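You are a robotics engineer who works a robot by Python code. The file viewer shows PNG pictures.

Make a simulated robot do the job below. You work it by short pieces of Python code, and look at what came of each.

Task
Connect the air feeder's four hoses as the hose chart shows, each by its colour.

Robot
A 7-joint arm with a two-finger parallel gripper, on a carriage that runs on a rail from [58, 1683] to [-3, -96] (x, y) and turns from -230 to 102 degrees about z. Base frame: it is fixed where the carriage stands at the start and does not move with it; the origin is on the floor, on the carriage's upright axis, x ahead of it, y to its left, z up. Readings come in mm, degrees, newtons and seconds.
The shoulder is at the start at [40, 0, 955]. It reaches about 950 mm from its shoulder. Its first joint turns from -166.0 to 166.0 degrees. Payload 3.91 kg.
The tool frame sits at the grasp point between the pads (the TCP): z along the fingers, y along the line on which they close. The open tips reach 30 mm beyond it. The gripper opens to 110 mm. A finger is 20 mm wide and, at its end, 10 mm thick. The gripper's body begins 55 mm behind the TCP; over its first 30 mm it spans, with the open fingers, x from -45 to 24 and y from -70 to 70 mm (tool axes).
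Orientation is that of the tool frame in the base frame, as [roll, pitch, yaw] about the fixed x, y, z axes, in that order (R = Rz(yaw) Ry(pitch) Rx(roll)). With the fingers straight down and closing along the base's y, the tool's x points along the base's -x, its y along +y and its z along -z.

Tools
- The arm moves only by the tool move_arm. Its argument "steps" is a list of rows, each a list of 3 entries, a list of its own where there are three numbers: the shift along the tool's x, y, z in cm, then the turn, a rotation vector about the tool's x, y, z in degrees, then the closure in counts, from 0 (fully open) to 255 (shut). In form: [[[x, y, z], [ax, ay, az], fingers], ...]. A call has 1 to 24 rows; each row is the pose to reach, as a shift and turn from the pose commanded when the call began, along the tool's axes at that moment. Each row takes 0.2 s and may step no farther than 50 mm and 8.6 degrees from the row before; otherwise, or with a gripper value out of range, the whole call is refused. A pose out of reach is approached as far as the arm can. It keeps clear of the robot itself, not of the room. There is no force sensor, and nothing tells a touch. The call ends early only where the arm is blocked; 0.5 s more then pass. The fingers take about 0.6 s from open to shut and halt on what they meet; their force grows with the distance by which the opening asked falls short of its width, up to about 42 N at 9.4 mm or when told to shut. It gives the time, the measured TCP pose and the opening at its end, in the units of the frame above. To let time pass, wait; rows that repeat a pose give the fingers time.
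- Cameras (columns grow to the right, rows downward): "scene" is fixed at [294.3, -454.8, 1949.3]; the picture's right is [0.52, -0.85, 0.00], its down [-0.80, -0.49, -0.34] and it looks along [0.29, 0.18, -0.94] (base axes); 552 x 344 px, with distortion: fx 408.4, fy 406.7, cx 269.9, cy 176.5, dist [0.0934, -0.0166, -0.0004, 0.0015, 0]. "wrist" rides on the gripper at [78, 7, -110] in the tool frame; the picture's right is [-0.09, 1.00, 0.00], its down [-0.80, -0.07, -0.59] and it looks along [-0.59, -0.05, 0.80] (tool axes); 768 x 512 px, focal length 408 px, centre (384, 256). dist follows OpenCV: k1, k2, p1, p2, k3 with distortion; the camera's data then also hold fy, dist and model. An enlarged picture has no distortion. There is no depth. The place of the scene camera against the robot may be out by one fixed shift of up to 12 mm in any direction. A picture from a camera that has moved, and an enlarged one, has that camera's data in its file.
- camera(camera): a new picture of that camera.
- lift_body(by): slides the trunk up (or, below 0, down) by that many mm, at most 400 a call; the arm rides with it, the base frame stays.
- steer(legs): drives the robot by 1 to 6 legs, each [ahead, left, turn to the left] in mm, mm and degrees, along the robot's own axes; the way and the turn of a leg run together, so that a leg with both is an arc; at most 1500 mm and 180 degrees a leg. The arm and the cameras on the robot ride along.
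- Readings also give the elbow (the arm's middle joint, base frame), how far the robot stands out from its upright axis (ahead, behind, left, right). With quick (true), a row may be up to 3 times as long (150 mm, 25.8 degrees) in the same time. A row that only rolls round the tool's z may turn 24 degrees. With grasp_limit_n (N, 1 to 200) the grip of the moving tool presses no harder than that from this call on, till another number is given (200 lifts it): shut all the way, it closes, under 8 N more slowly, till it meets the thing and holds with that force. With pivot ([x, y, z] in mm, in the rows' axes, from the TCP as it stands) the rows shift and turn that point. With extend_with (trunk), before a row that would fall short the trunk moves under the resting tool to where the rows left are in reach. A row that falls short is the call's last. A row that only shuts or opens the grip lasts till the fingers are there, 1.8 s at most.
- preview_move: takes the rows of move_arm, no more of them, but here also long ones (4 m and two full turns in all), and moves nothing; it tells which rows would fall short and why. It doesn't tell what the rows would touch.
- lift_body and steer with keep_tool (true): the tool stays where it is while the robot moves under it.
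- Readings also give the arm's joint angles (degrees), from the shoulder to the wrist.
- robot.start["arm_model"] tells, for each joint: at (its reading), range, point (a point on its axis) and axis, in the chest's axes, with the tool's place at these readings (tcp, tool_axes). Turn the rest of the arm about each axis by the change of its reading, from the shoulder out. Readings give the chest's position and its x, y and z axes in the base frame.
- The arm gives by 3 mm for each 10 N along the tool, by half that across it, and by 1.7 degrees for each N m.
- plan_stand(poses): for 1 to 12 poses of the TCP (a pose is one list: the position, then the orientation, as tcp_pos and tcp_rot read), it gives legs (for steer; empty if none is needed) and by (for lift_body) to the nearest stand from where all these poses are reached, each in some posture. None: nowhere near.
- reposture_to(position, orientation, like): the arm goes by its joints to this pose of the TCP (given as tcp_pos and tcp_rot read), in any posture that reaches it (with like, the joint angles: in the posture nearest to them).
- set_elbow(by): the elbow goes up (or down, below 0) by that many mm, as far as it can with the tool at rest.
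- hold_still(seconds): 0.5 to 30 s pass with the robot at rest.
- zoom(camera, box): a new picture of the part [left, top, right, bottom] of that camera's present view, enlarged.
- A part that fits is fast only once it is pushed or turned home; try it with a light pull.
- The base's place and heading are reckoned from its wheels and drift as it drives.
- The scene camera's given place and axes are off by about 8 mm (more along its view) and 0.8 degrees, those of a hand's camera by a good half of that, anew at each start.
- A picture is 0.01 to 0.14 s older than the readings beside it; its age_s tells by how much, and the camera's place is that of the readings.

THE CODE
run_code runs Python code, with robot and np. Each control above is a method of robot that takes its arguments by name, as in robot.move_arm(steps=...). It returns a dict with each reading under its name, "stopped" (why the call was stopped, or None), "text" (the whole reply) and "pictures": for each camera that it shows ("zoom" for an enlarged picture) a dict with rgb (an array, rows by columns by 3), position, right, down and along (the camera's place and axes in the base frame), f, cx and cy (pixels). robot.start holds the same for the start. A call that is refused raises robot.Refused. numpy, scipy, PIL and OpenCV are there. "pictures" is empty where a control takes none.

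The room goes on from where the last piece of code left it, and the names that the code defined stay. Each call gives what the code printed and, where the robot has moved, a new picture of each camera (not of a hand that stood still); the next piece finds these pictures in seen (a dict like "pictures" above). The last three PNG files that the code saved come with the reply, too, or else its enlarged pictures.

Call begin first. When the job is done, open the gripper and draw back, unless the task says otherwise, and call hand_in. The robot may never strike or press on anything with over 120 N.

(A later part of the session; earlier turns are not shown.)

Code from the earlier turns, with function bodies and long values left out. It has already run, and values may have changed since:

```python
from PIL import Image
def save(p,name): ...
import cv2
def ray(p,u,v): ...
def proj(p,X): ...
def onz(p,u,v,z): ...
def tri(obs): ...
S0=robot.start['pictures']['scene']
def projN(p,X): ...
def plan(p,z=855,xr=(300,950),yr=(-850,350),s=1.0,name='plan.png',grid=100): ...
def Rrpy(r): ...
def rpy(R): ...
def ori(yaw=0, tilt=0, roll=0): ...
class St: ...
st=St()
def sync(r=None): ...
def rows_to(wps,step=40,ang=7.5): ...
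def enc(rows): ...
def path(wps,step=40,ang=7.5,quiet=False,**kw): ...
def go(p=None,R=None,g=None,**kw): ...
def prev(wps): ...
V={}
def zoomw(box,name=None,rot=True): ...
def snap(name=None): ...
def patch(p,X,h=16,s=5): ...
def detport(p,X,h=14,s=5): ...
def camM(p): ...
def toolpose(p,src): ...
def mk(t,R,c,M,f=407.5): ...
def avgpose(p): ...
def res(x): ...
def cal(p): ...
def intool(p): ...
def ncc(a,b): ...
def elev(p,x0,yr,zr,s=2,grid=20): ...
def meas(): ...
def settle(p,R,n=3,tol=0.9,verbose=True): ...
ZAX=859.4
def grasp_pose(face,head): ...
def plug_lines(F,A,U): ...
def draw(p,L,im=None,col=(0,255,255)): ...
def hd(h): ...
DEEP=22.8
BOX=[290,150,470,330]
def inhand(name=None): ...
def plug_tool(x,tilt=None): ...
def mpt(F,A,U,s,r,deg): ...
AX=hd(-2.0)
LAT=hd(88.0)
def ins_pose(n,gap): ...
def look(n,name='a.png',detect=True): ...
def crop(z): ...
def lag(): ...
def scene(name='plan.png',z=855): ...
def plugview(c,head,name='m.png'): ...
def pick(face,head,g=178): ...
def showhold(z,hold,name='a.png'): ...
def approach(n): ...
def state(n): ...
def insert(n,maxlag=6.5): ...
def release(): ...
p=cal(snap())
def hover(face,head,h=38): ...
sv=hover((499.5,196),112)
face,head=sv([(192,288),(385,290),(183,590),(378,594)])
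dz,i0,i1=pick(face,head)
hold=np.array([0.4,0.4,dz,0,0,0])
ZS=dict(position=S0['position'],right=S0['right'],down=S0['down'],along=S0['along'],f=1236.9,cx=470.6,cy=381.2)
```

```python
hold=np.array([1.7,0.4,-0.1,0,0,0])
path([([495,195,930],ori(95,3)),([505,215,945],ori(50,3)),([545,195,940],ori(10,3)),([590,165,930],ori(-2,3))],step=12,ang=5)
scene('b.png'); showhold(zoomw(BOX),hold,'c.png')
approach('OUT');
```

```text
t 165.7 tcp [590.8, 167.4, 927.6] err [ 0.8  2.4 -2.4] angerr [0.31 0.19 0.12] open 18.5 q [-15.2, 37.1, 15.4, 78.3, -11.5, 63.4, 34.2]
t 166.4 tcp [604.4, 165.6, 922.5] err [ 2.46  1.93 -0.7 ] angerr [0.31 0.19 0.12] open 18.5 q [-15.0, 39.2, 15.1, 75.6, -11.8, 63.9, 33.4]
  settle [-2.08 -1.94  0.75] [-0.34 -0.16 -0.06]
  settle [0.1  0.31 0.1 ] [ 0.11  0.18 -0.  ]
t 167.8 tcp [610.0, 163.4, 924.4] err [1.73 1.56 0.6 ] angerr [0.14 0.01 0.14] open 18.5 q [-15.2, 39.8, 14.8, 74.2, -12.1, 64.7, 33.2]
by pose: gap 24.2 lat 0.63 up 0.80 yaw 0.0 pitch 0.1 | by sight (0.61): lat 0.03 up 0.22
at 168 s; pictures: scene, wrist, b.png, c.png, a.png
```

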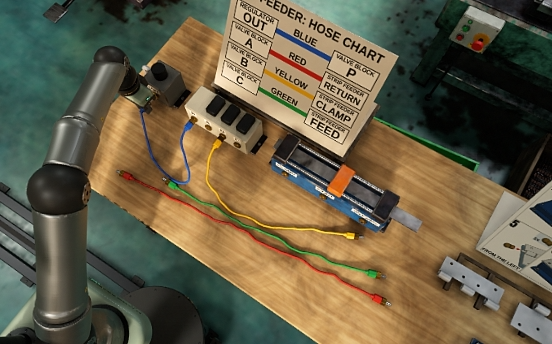

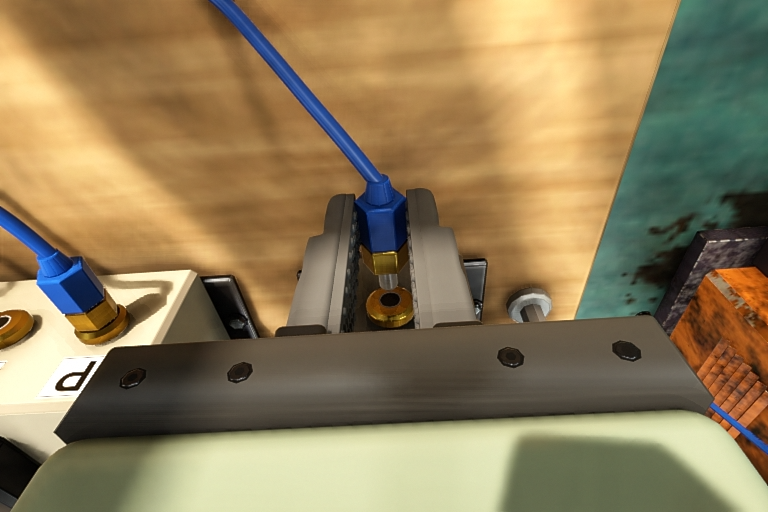

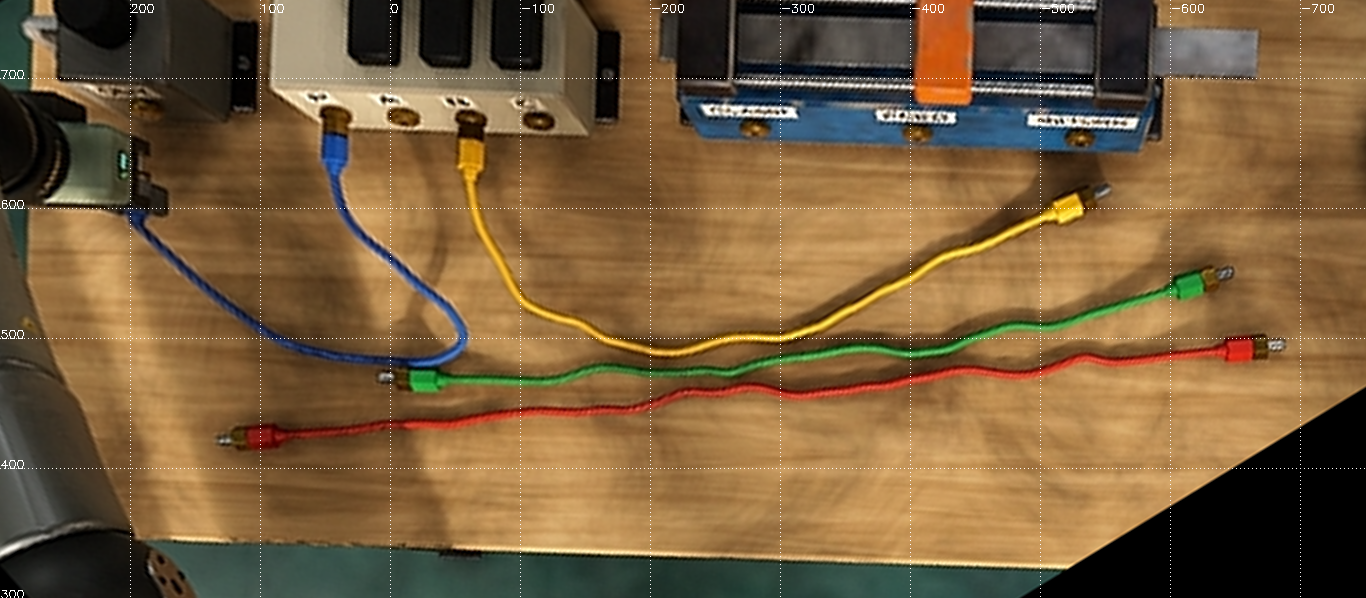

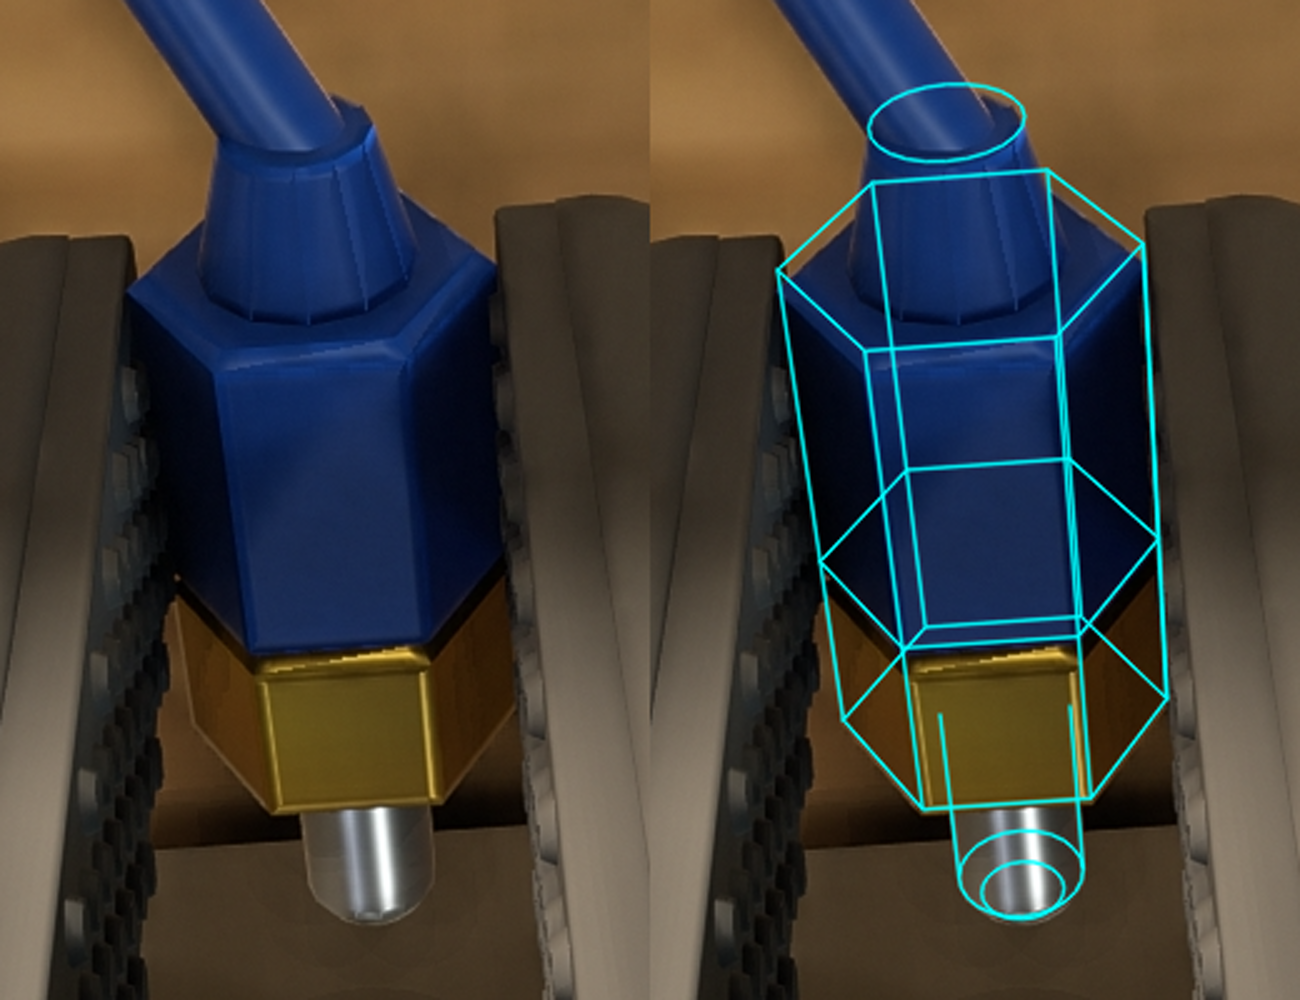

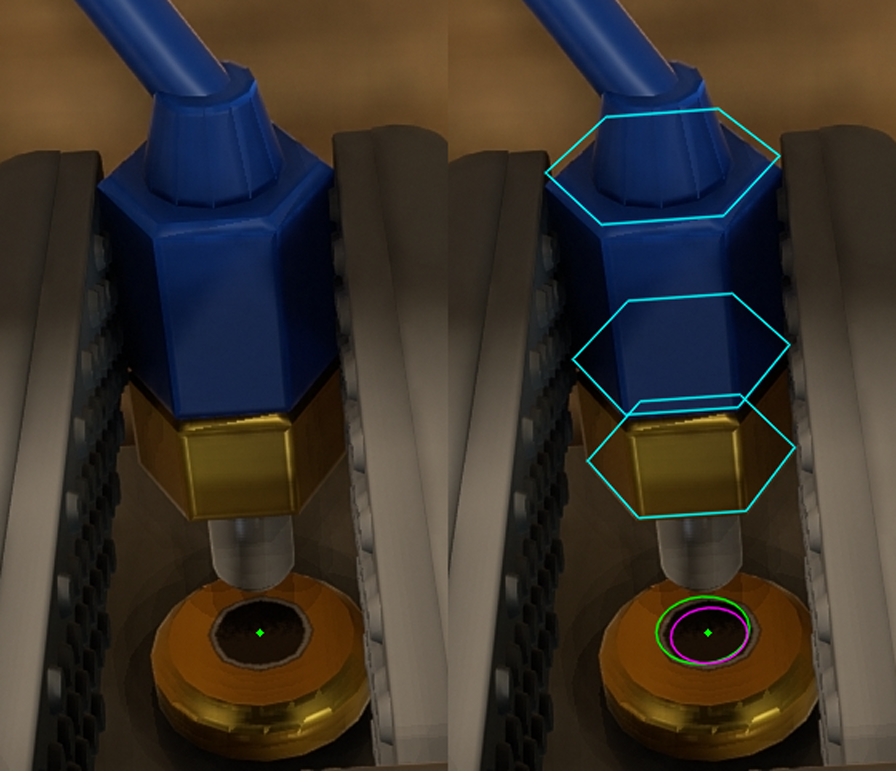

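```python
print(insert('OUT'))
```

```text
gap 24.2 lat 0.6 up 0.8 lag -1.3 open 18.5
  gap 20.6 lat -0.9 up 1.0 lag -1.0 open 18.5
  gap 17.4 lat 0.8 up 1.0 lag -0.2 open 18.5
  gap 14.3 lat 0.4 up 0.9 lag -0.3 open 18.5
  gap 11.3 lat 0.5 up -0.2 lag -0.4 open 18.5
  gap 10.4 lat 0.5 up 0.8 lag 1.7 open 18.5
  gap 6.5 lat -0.5 up 0.8 lag 0.7 open 18.5
  gap 6.1 lat -0.0 up -0.2 lag 3.2 open 18.2
  gap 4.6 lat 0.6 up 0.3 lag 4.7 open 18.2
  gap 1.4 lat 0.1 up 0.6 lag 4.5 open 18.2
  gap 1.4 lat 0.1 up 0.6 lag 6.5 open 18.2
pull [ 0.54 -0.54  0.36 -3.46]
rest [ 0.12  0.05  0.4  -0.19]
True
at 177 s; pictures: scene, wrist, m.png
```

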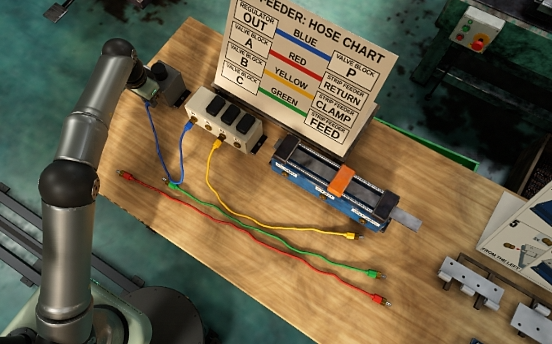

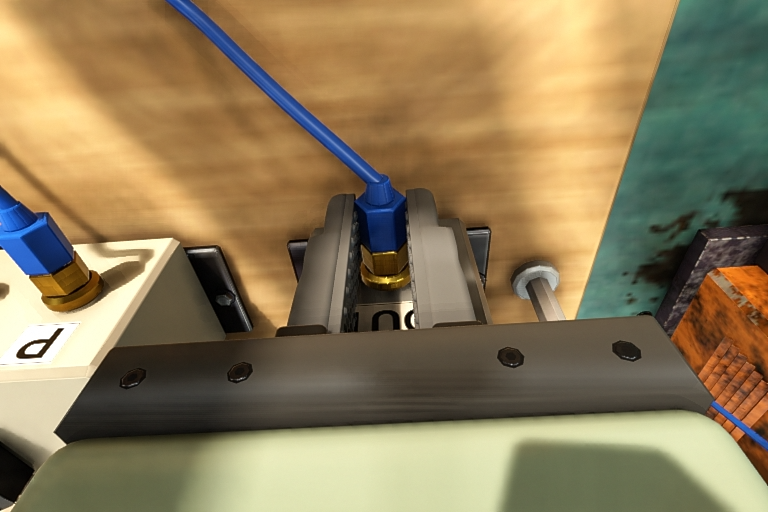

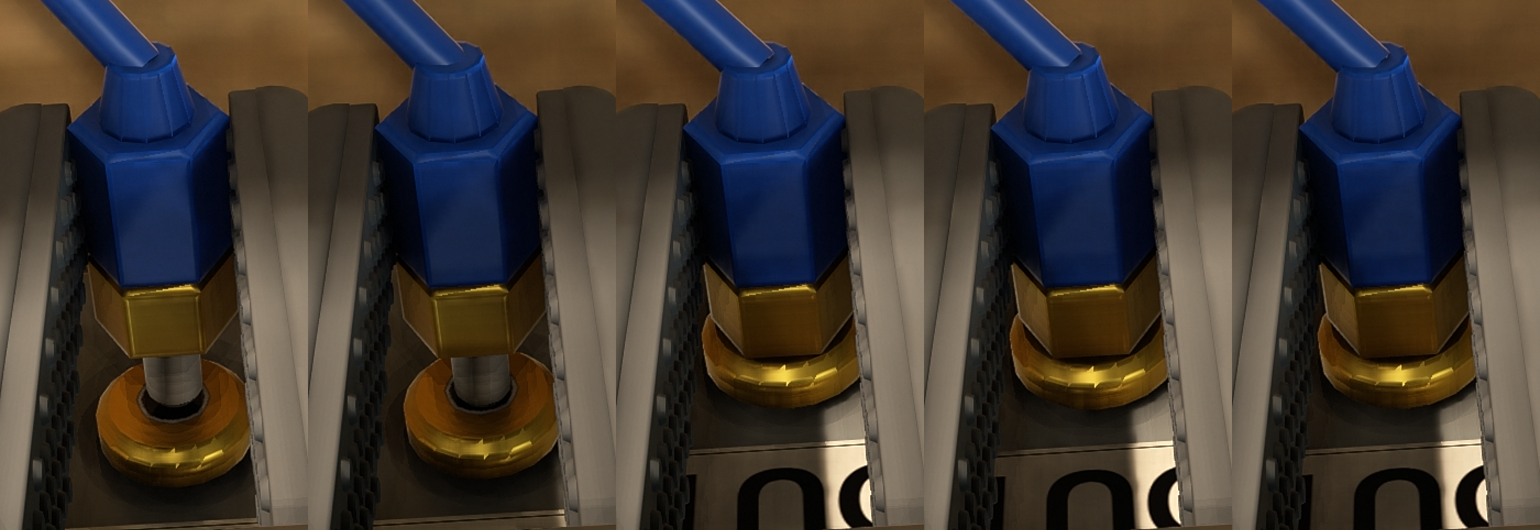

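```python
go(st.p+7.5*AX,step=2,quiet=True); print(np.array(state('OUT'))); a=crop(zoomw(BOX))
go(st.p-6.5*AX,step=2,quiet=True); print(np.array(state('OUT'))); b=crop(zoomw(BOX))
Image.fromarray(np.hstack([a,b])).save('b.png')
release()
path([([520,80,1030],ori(45,3)),([470,10,1010],ori(90,3))],step=25)
p=cal(snap()); plan(p,z=857,xr=(380,600),yr=(-80,140),s=4,name='a.png',grid=20);
```

```text
[-0.04 -0.29  0.64  6.9 ]
[-0.04  0.25  0.79  0.69]
t 182.3 tcp [595.1, 162.1, 993.7] err [ 0.38  1.18 -0.1 ] angerr [ 0.33 -0.19 -0.05] open 31.1 q [-14.2, 34.5, 16.8, 72.1, -11.5, 72.1, 33.3]
t 185.4 tcp [471.4, 10.9, 1007.6] err [ 1.4  0.9 -2.4] angerr [0.2  0.1  0.21] open 31.1 q [17.1, 11.1, 32.1, 105.7, -3.1, 64.2, -74.5]
at 185 s; pictures: scene, wrist, b.png, a.png
```

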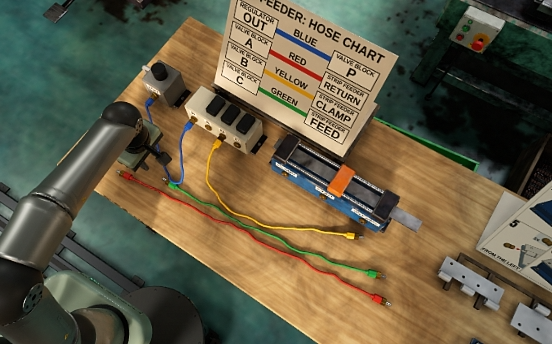

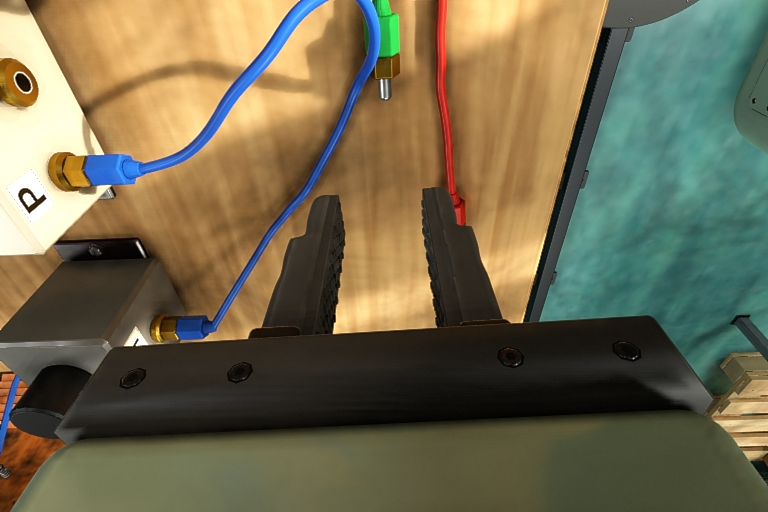

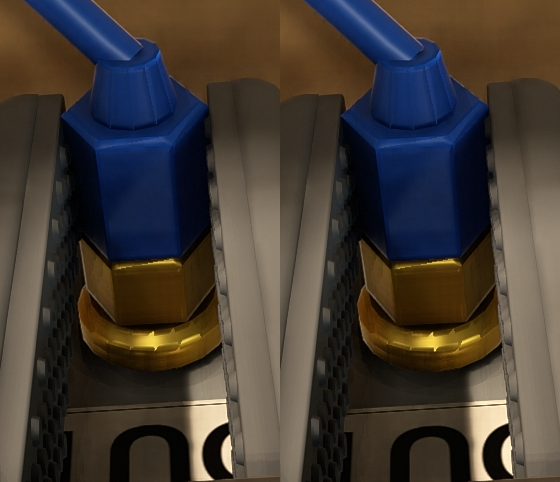

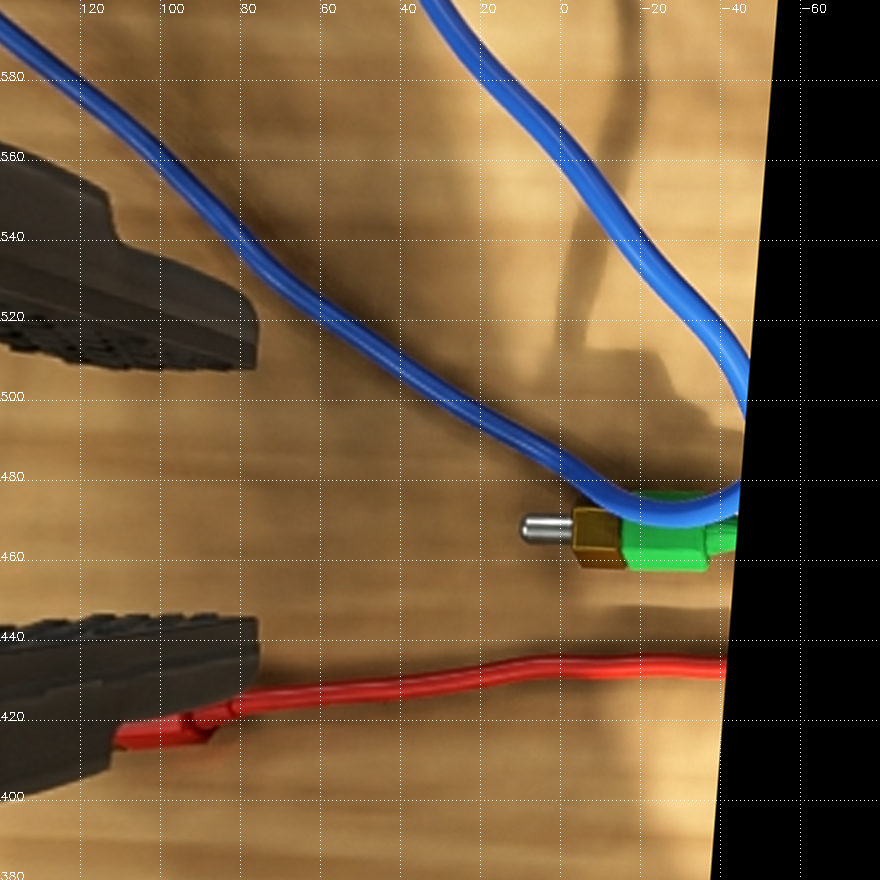

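```python
Rg=ori(89,3)
go([466,45,920],Rg,182,step=20); settle([466,45,920],Rg,n=1)
go([467.5,42,892]+st.p-[466,45,920],step=8); settle([467.5,42,890],Rg,n=2)
save(snap(),'a.png')
go(st.p+[0,-25,0],step=5); save(snap(),'b.png')
go(st.p+[0,-22,0],step=5)
sv=plugview(np.array([468,-5.]),89)
```

```text
t 186.9 tcp [468.5, 48.3, 916.6] err [ 2.5  3.3 -3.4] angerr [0.2  0.1  0.01] open 31.1 q [10.5, 18.7, 31.3, 112.4, -8.5, 50.7, -64.5]
  settle [-2.38 -3.23  3.06] [-0.2  -0.11  0.06]
t 188.7 tcp [467.3, 42.0, 894.6] err [1.7  2.59 0.15] angerr [ 0.44  0.17 -0.03] open 31.1 q [10.5, 20.4, 30.5, 114.4, -9.7, 47.2, -64.4]
  settle [ 1.   -0.83 -4.07] [-0.3  -0.13  0.02]
  settle [ 0.14  0.77 -2.07] [ 0.18  0.13 -0.13]
t 191.1 tcp [467.9, 15.0, 887.8] err [ 1.39  0.64 -1.74] angerr [ 0.12 -0.12  0.03] open 31.1 q [13.1, 20.1, 29.6, 115.9, -9.9, 45.9, -67.4]
t 192.3 tcp [467.8, -5.8, 887.9] err [ 1.29  1.84 -1.64] angerr [ 0.12 -0.22  0.12] open 31.5 q [17.8, 19.9, 31.7, 116.8, -10.5, 45.6, -69.6]
at 192 s; pictures: scene, wrist, a.png, b.png, m.png
```

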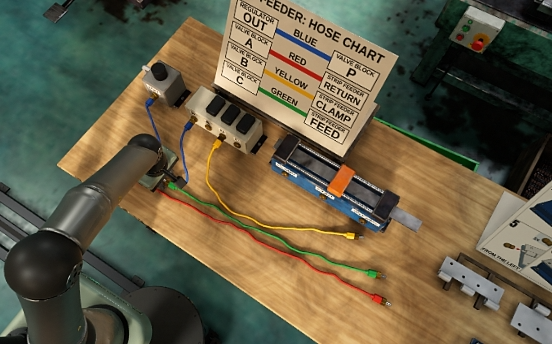

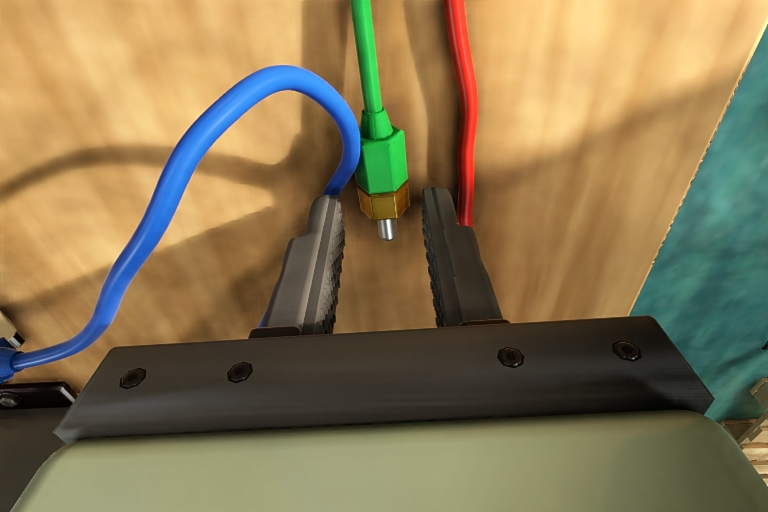

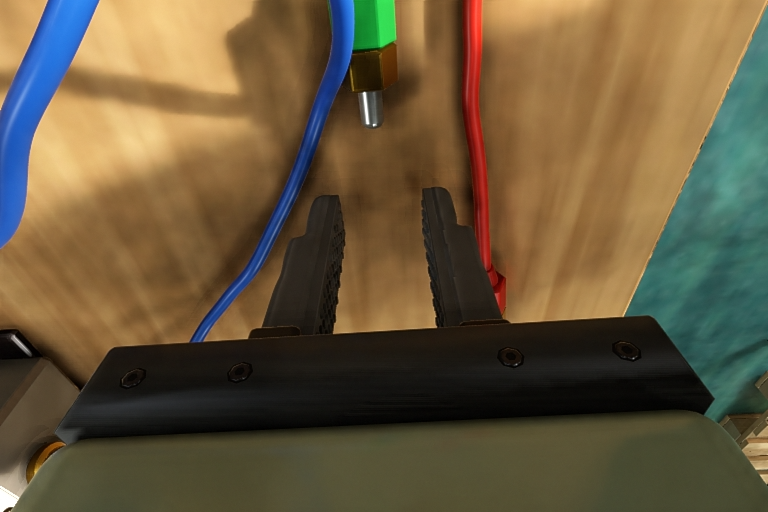

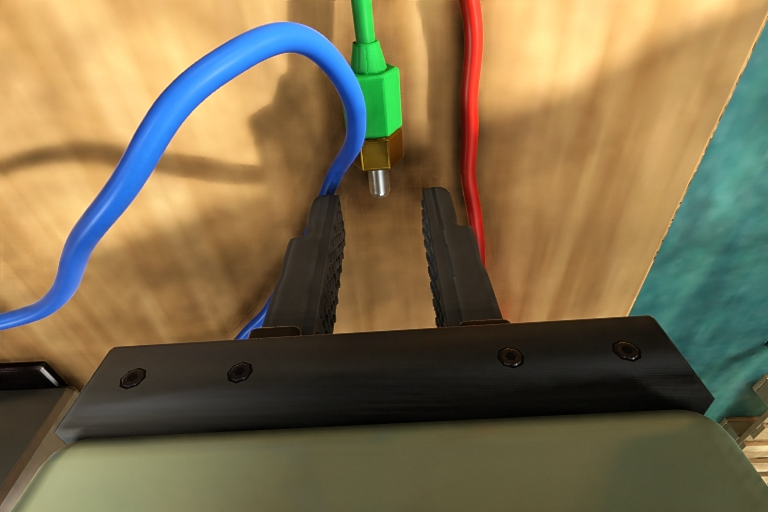

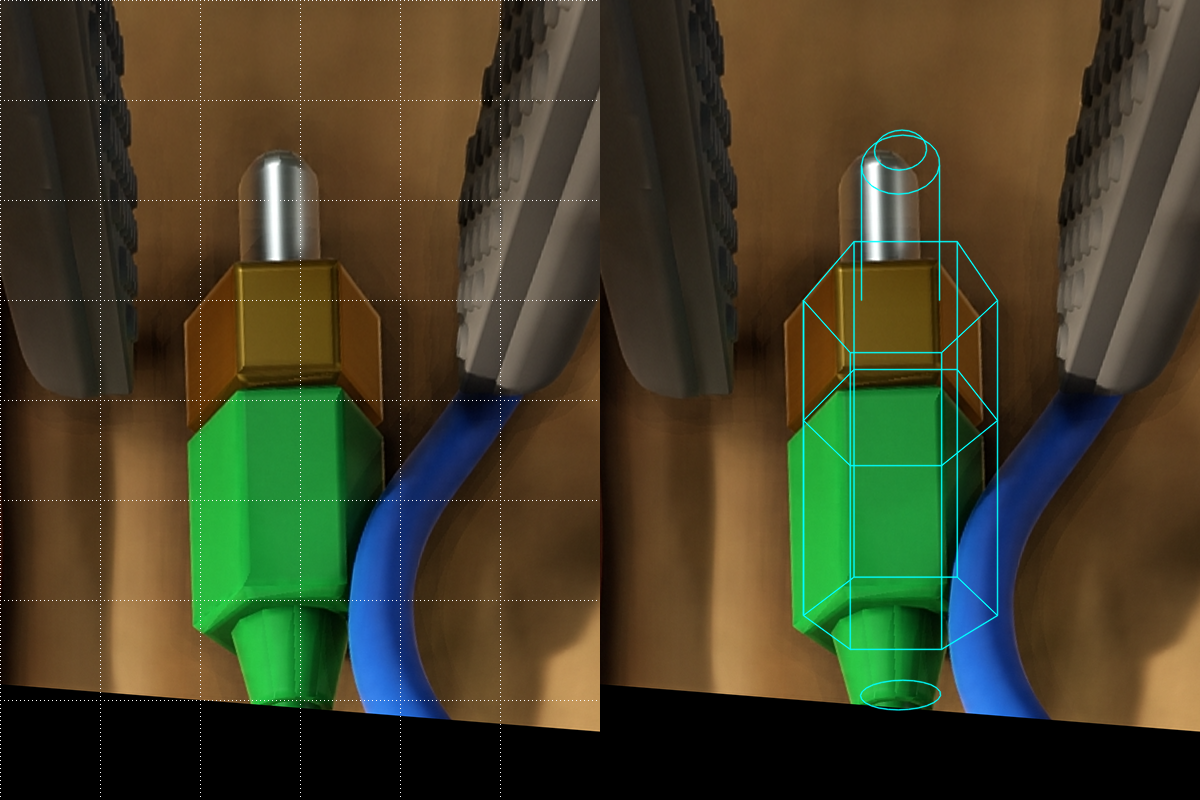

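```python
face,head=sv([(185,322),(381,317),(193,626),(389,621)])
gp,gR=grasp_pose(face,head); print(gp)
go(st.p+[0,48,1],step=8)
go(st.p+[-1,0,-5],gR,step=3); settle([gp[0],42,883],gR,n=3,tol=0.7)
go(g=150,quiet=True)
go(st.p+[0,-30,0],step=5); save(snap(),'a.png')
go(st.p+[0,-25,0],step=5)
```

```text
len 30.410524493997144 w 19.606376513777267 19.60637651377738
[466.26  -6.63 859.4 ] 90.50743575877489
[466.44 -26.82 882.17]
t 194.1 tcp [467.2, 42.2, 889.8] err [ 0.69  1.84 -0.74] angerr [ 0.02 -0.12  0.03] open 31.2 q [11.5, 21.3, 32.1, 114.6, -11.8, 46.6, -62.4]
t 194.8 tcp [466.5, 41.9, 885.0] err [ 0.99  1.54 -0.54] angerr [ 0.   -0.1  -0.11] open 31.2 q [11.9, 21.8, 32.4, 114.9, -11.9, 46.1, -63.9]
  settle [-0.19 -0.34 -1.96] [-0.1   0.02  0.1 ]
  settle [-0.41  0.5  -0.59] [-0.05  0.01  0.13]
t 197.5 tcp [466.6, 9.8, 884.7] err [ 1.24 -0.29  0.73] angerr [ 0.07 -0.12 -0.18] open 45.3 q [15.9, 20.7, 32.1, 116.3, -10.9, 45.6, -68.6]
t 198.9 tcp [466.2, -14.0, 883.8] err [ 0.84  0.91 -0.17] angerr [ 0.27 -0.01 -0.08] open 45.1 q [18.9, 20.3, 31.6, 117.1, -10.4, 45.3, -72.2]
at 199 s; pictures: scene, wrist, a.png
```

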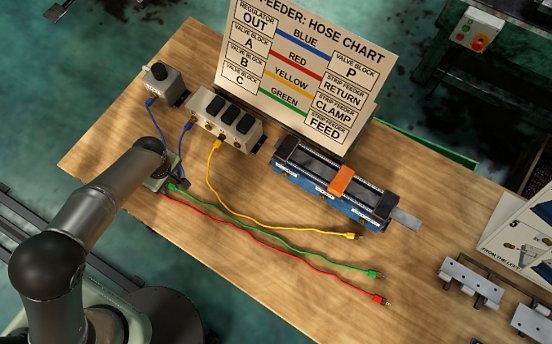

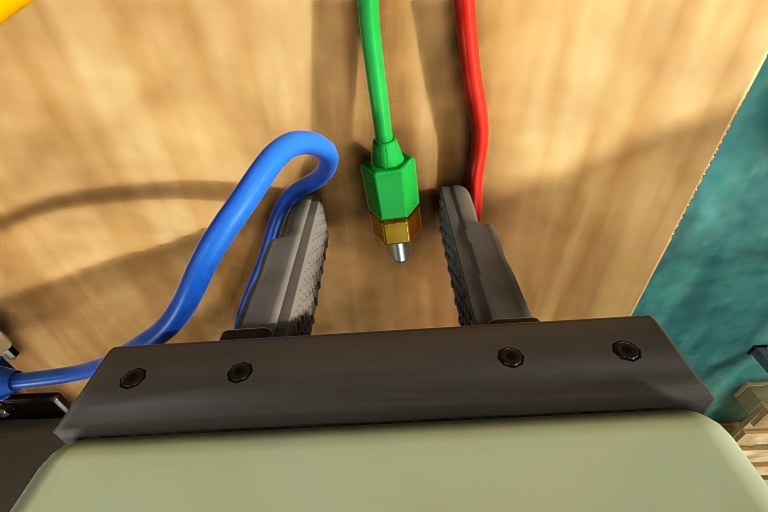

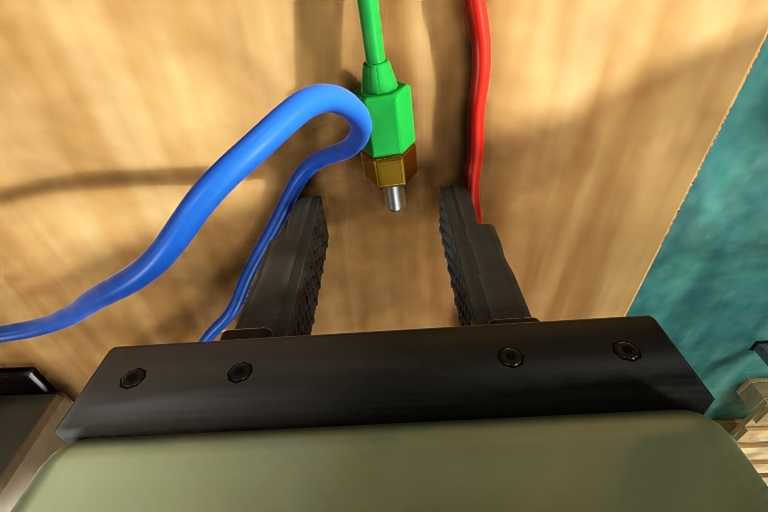

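```python
go(st.p+[-1,-12,0],step=4)
sv=plugview(np.array([461.5,-7.]),94)
```

```text
t 200.1 tcp [465.8, -27.1, 883.2] err [ 1.44 -0.19 -0.77] angerr [ 0.17 -0.01 -0.08] open 45.1 q [20.4, 20.0, 31.5, 117.6, -10.1, 45.1, -74.0]
at 200 s; pictures: scene, wrist, m.png
```

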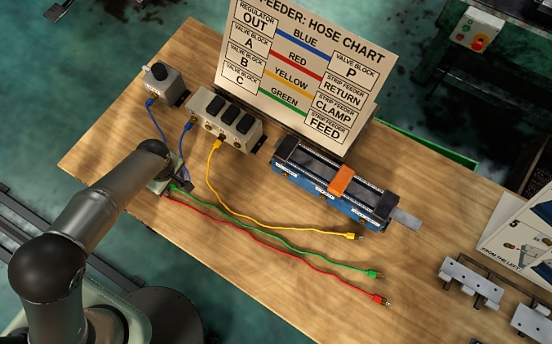

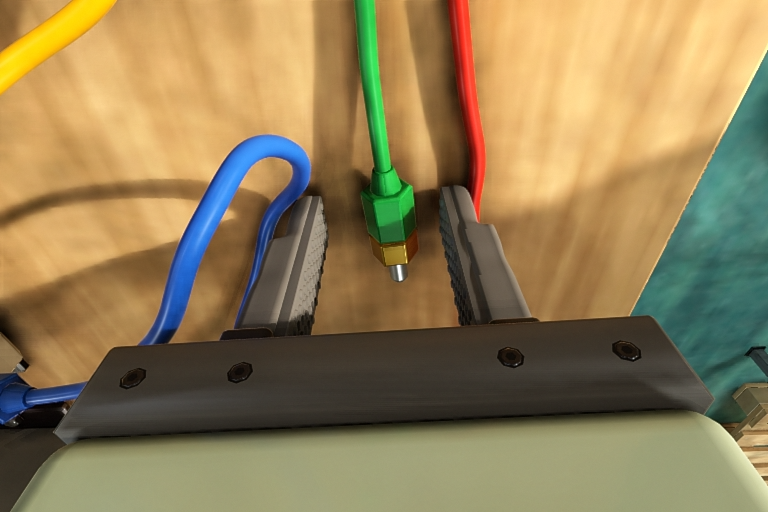

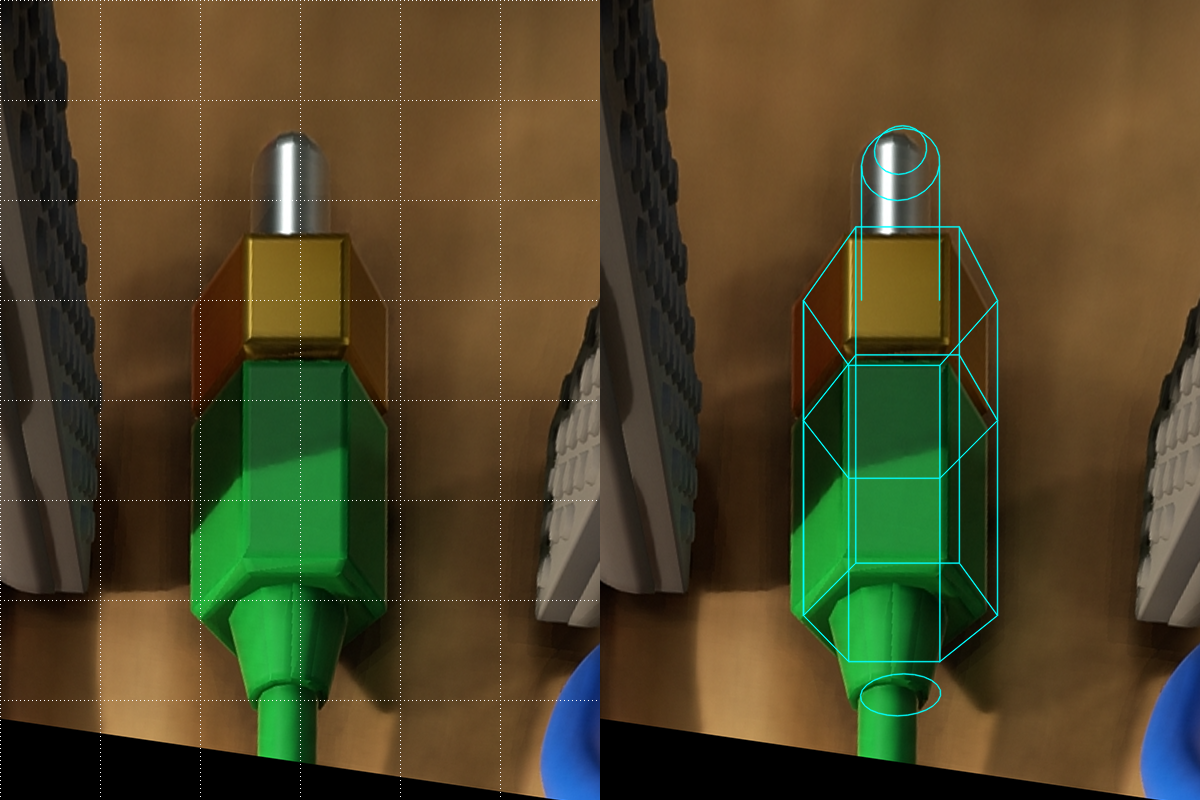

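```python
face,head=sv([(192,306),(388,306),(191,610),(386,610)])
gp,gR=grasp_pose(face,head); print(gp)
t,R=meas(); go(st.p+(gp-t)*[1,1,0.5],gR,step=3); settle(gp,gR,tol=0.8,n=3)
go(g=255,grasp_limit_n=20); go(quiet=True)
t,R=meas(); dz=(ZAX-(t+DEEP*R[:,2])[2]); print('plug height in hold',dz)
go(st.p+[-6,0,12],step=3)
hold=np.array([0.4,0.4,dz,0,0,0]); showhold(zoomw(BOX),hold)
```

```text
len 30.40037006353705 w 19.59999999999995 19.50000000000002
[460.52  -7.37 859.4 ] 93.71729285590176
[461.83 -27.52 882.17]
t 200.8 tcp [462.1, -27.9, 882.9] err [ 1.19  0.38 -0.69] angerr [ 0.21 -0.09 -0.02] open 45.1 q [21.5, 19.7, 32.3, 118.2, -10.1, 45.0, -77.4]
  settle [-0.59  0.41 -1.36] [-0.22  0.04  0.05]
  settle [ 0.72 -0.81  0.76] [-0.2   0.03  0.07]
  settle [0.18 1.33 0.26] [-0.2  -0.04  0.09]
t 204.4 tcp [462.0, -27.1, 883.3] err [ 0.84  0.45 -0.01] angerr [ 0.34 -0.22 -0.08] open 18.4 q [20.9, 19.7, 32.1, 118.2, -10.6, 44.9, -76.8]
plug height in hold -1.1823362796483252
t 206.1 tcp [455.7, -26.4, 893.9] err [ 0.54  1.15 -1.41] angerr [ 0.34 -0.22 -0.08] open 18.4 q [21.8, 17.5, 32.8, 118.9, -9.1, 46.1, -77.7]
at 206 s; pictures: scene, wrist, a.png
```

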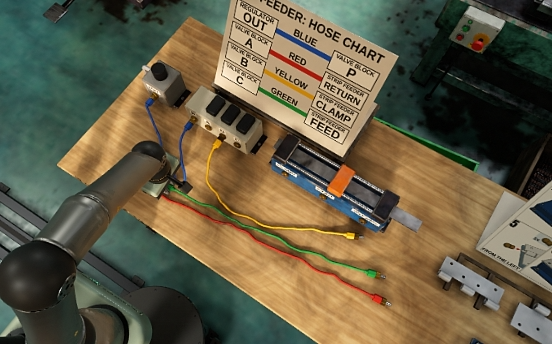

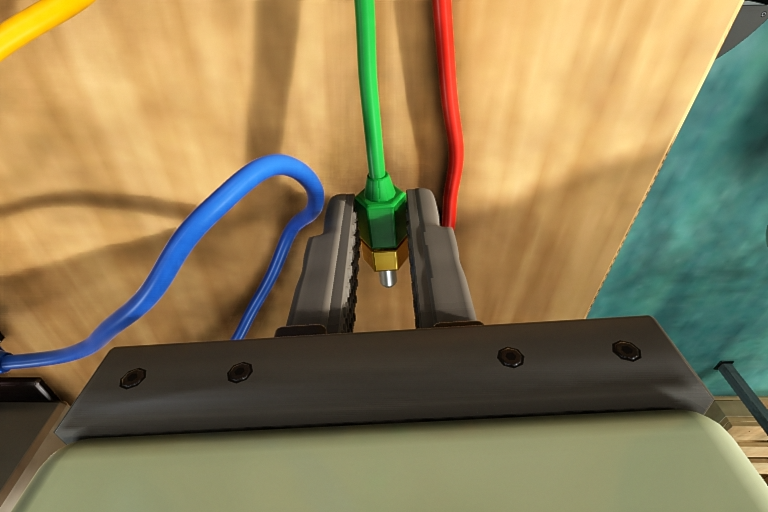

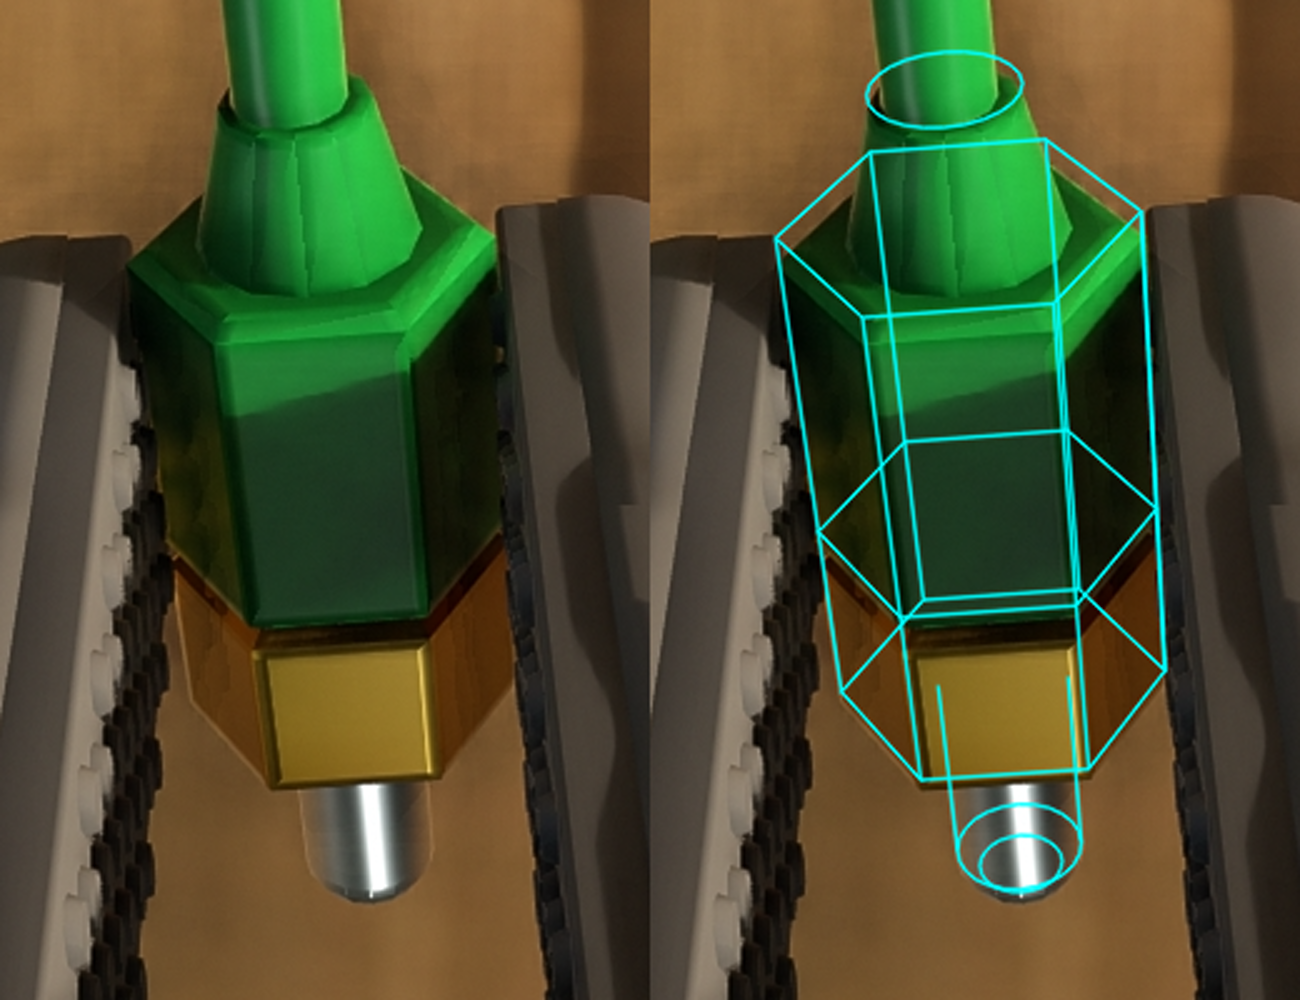

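```python
hold=np.array([0.9,0.4,-0.8,0,0,0])
path([([450,-30,960],ori(90,3)),([520,-55,975],ori(50,3)),([575,-115,960],ori(5,3)),([588,-125.5,930],ori(-2,3))],step=13,ang=5)
scene('b.png'); showhold(zoomw(BOX),hold,'c.png')
approach('C');
```

```text
t 212.2 tcp [587.6, -126.2, 928.1] err [-0.4 -0.7 -1.9] angerr [-0.  -0.1 -0.1] open 18.4 q [12.4, 28.5, 11.2, 92.3, -6.3, 56.7, 2.6]
t 212.9 tcp [591.3, -125.1, 922.1] err [-0.95  1.14 -2.39] angerr [ 0.09 -0.2   0.11] open 18.4 q [12.2, 29.3, 11.2, 91.9, -6.4, 56.3, 2.6]
  settle [ 0.36 -0.55  2.58] [-0.1   0.13 -0.05]
  settle [ 0.49 -0.45 -0.23] [-0.06  0.17 -0.07]
t 214.3 tcp [600.9, -126.0, 924.6] err [ 0.36  0.96 -1.95] angerr [ 0.07 -0.19  0.14] open 18.4 q [12.1, 30.4, 11.1, 89.7, -6.5, 57.5, 2.5]
by pose: gap 23.4 lat 0.45 up 1.10 yaw 0.0 pitch 0.1 | by sight (0.49): lat -0.75 up 0.14
at 214 s; pictures: scene, wrist, b.png, c.png, a.png
```

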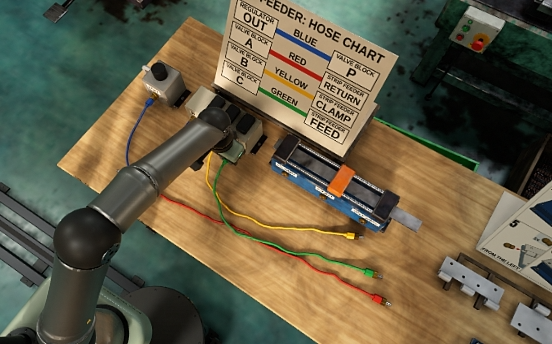

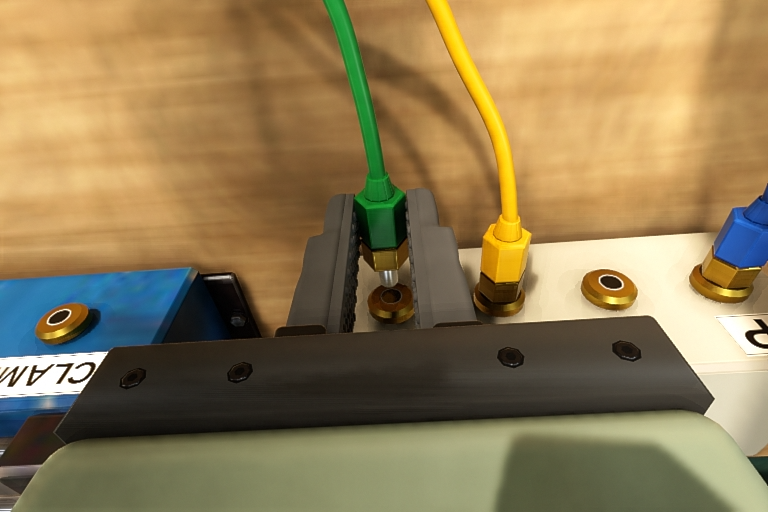

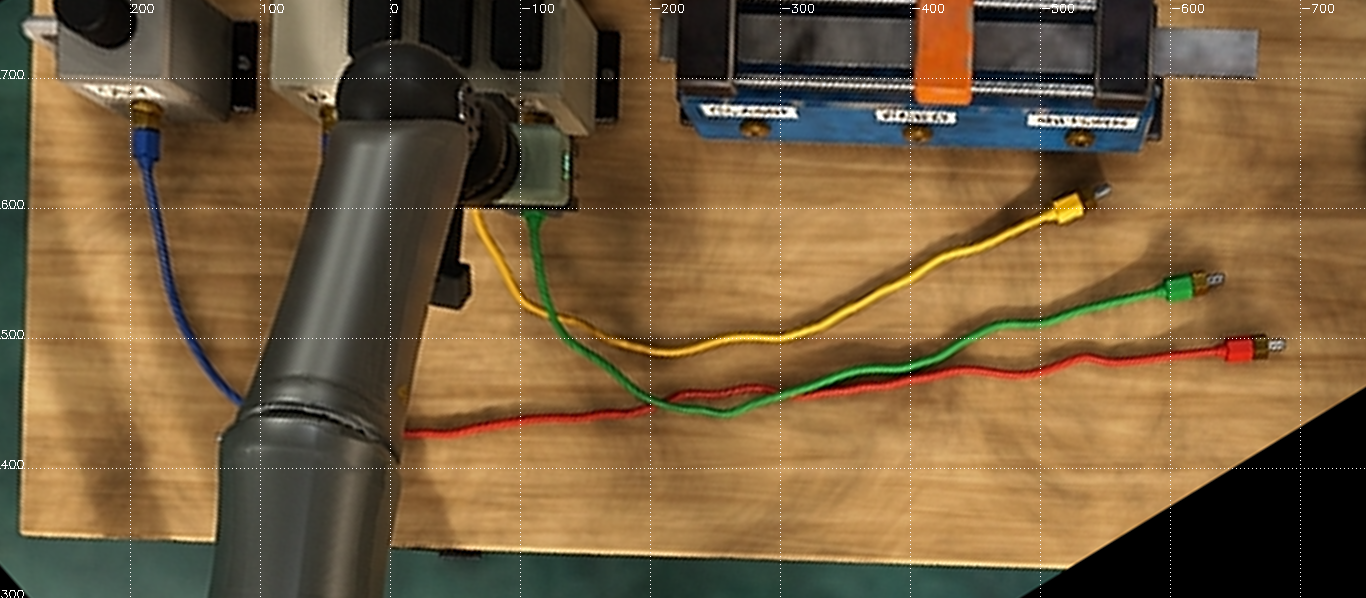

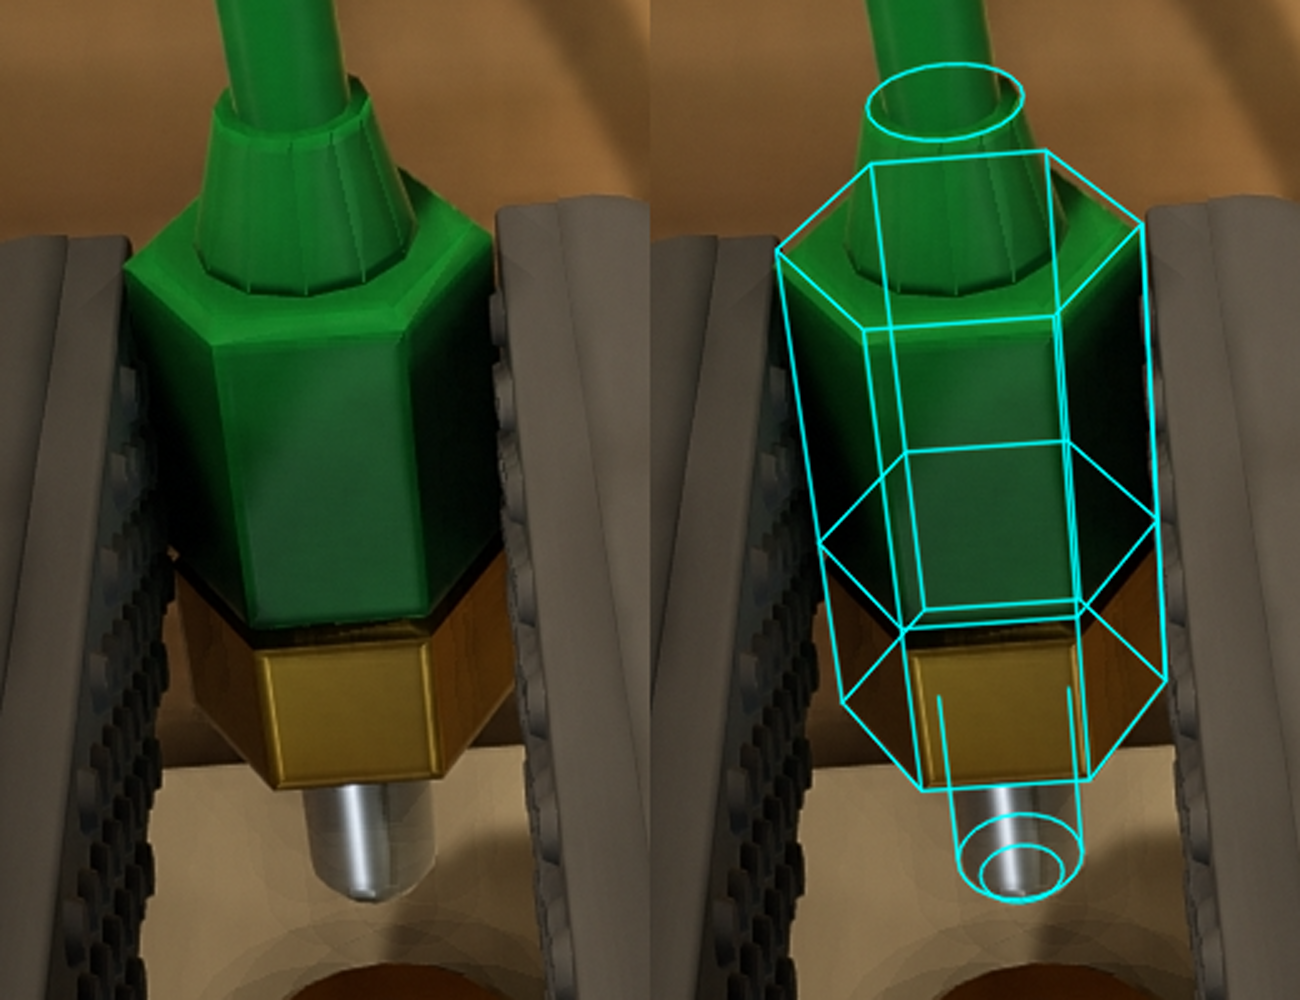

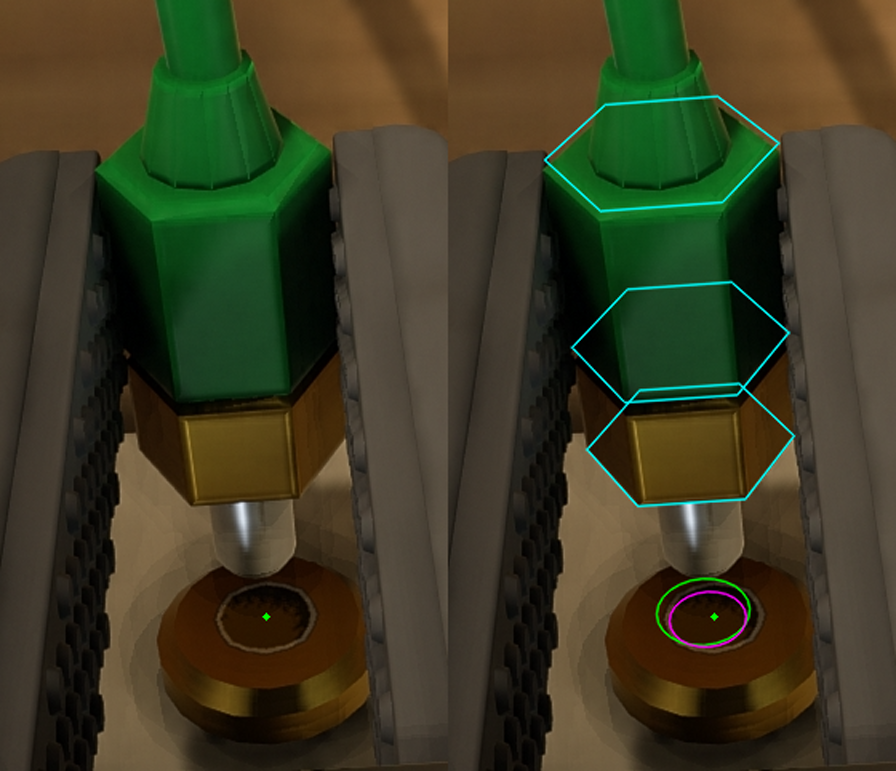

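```python
go(st.p+0.6*LAT+2*AX,quiet=True); print(insert('C',7))
```

```text
gap 22.0 lat 0.0 up 0.5 lag 0.3 open 18.4
  gap 17.4 lat 1.1 up -0.6 lag -0.2 open 18.4
  gap 15.1 lat 1.4 up -0.2 lag 0.5 open 18.4
  gap 10.8 lat -0.3 up -0.5 lag -0.9 open 18.4
  gap 9.7 lat 0.8 up -0.3 lag 0.9 open 18.4
  gap 6.3 lat 0.5 up -0.2 lag 0.4 open 18.5
  gap 5.0 lat 0.3 up 0.0 lag 2.1 open 18.5
  gap 3.9 lat 0.4 up -1.0 lag 3.8 open 18.5
  gap 3.7 lat 0.5 up -1.0 lag 5.6 open 18.5
  gap -0.4 lat 0.8 up 0.1 lag 3.4 open 18.5
  gap -0.6 lat 0.8 up 0.0 lag 5.1 open 18.5
  gap -0.5 lat 0.7 up 0.1 lag 7.2 open 18.5
pull [-0.53  0.48  0.04 -2.62]
rest [-0.52  1.09 -0.12  1.14]
True
at 225 s; pictures: scene, wrist, m.png
```

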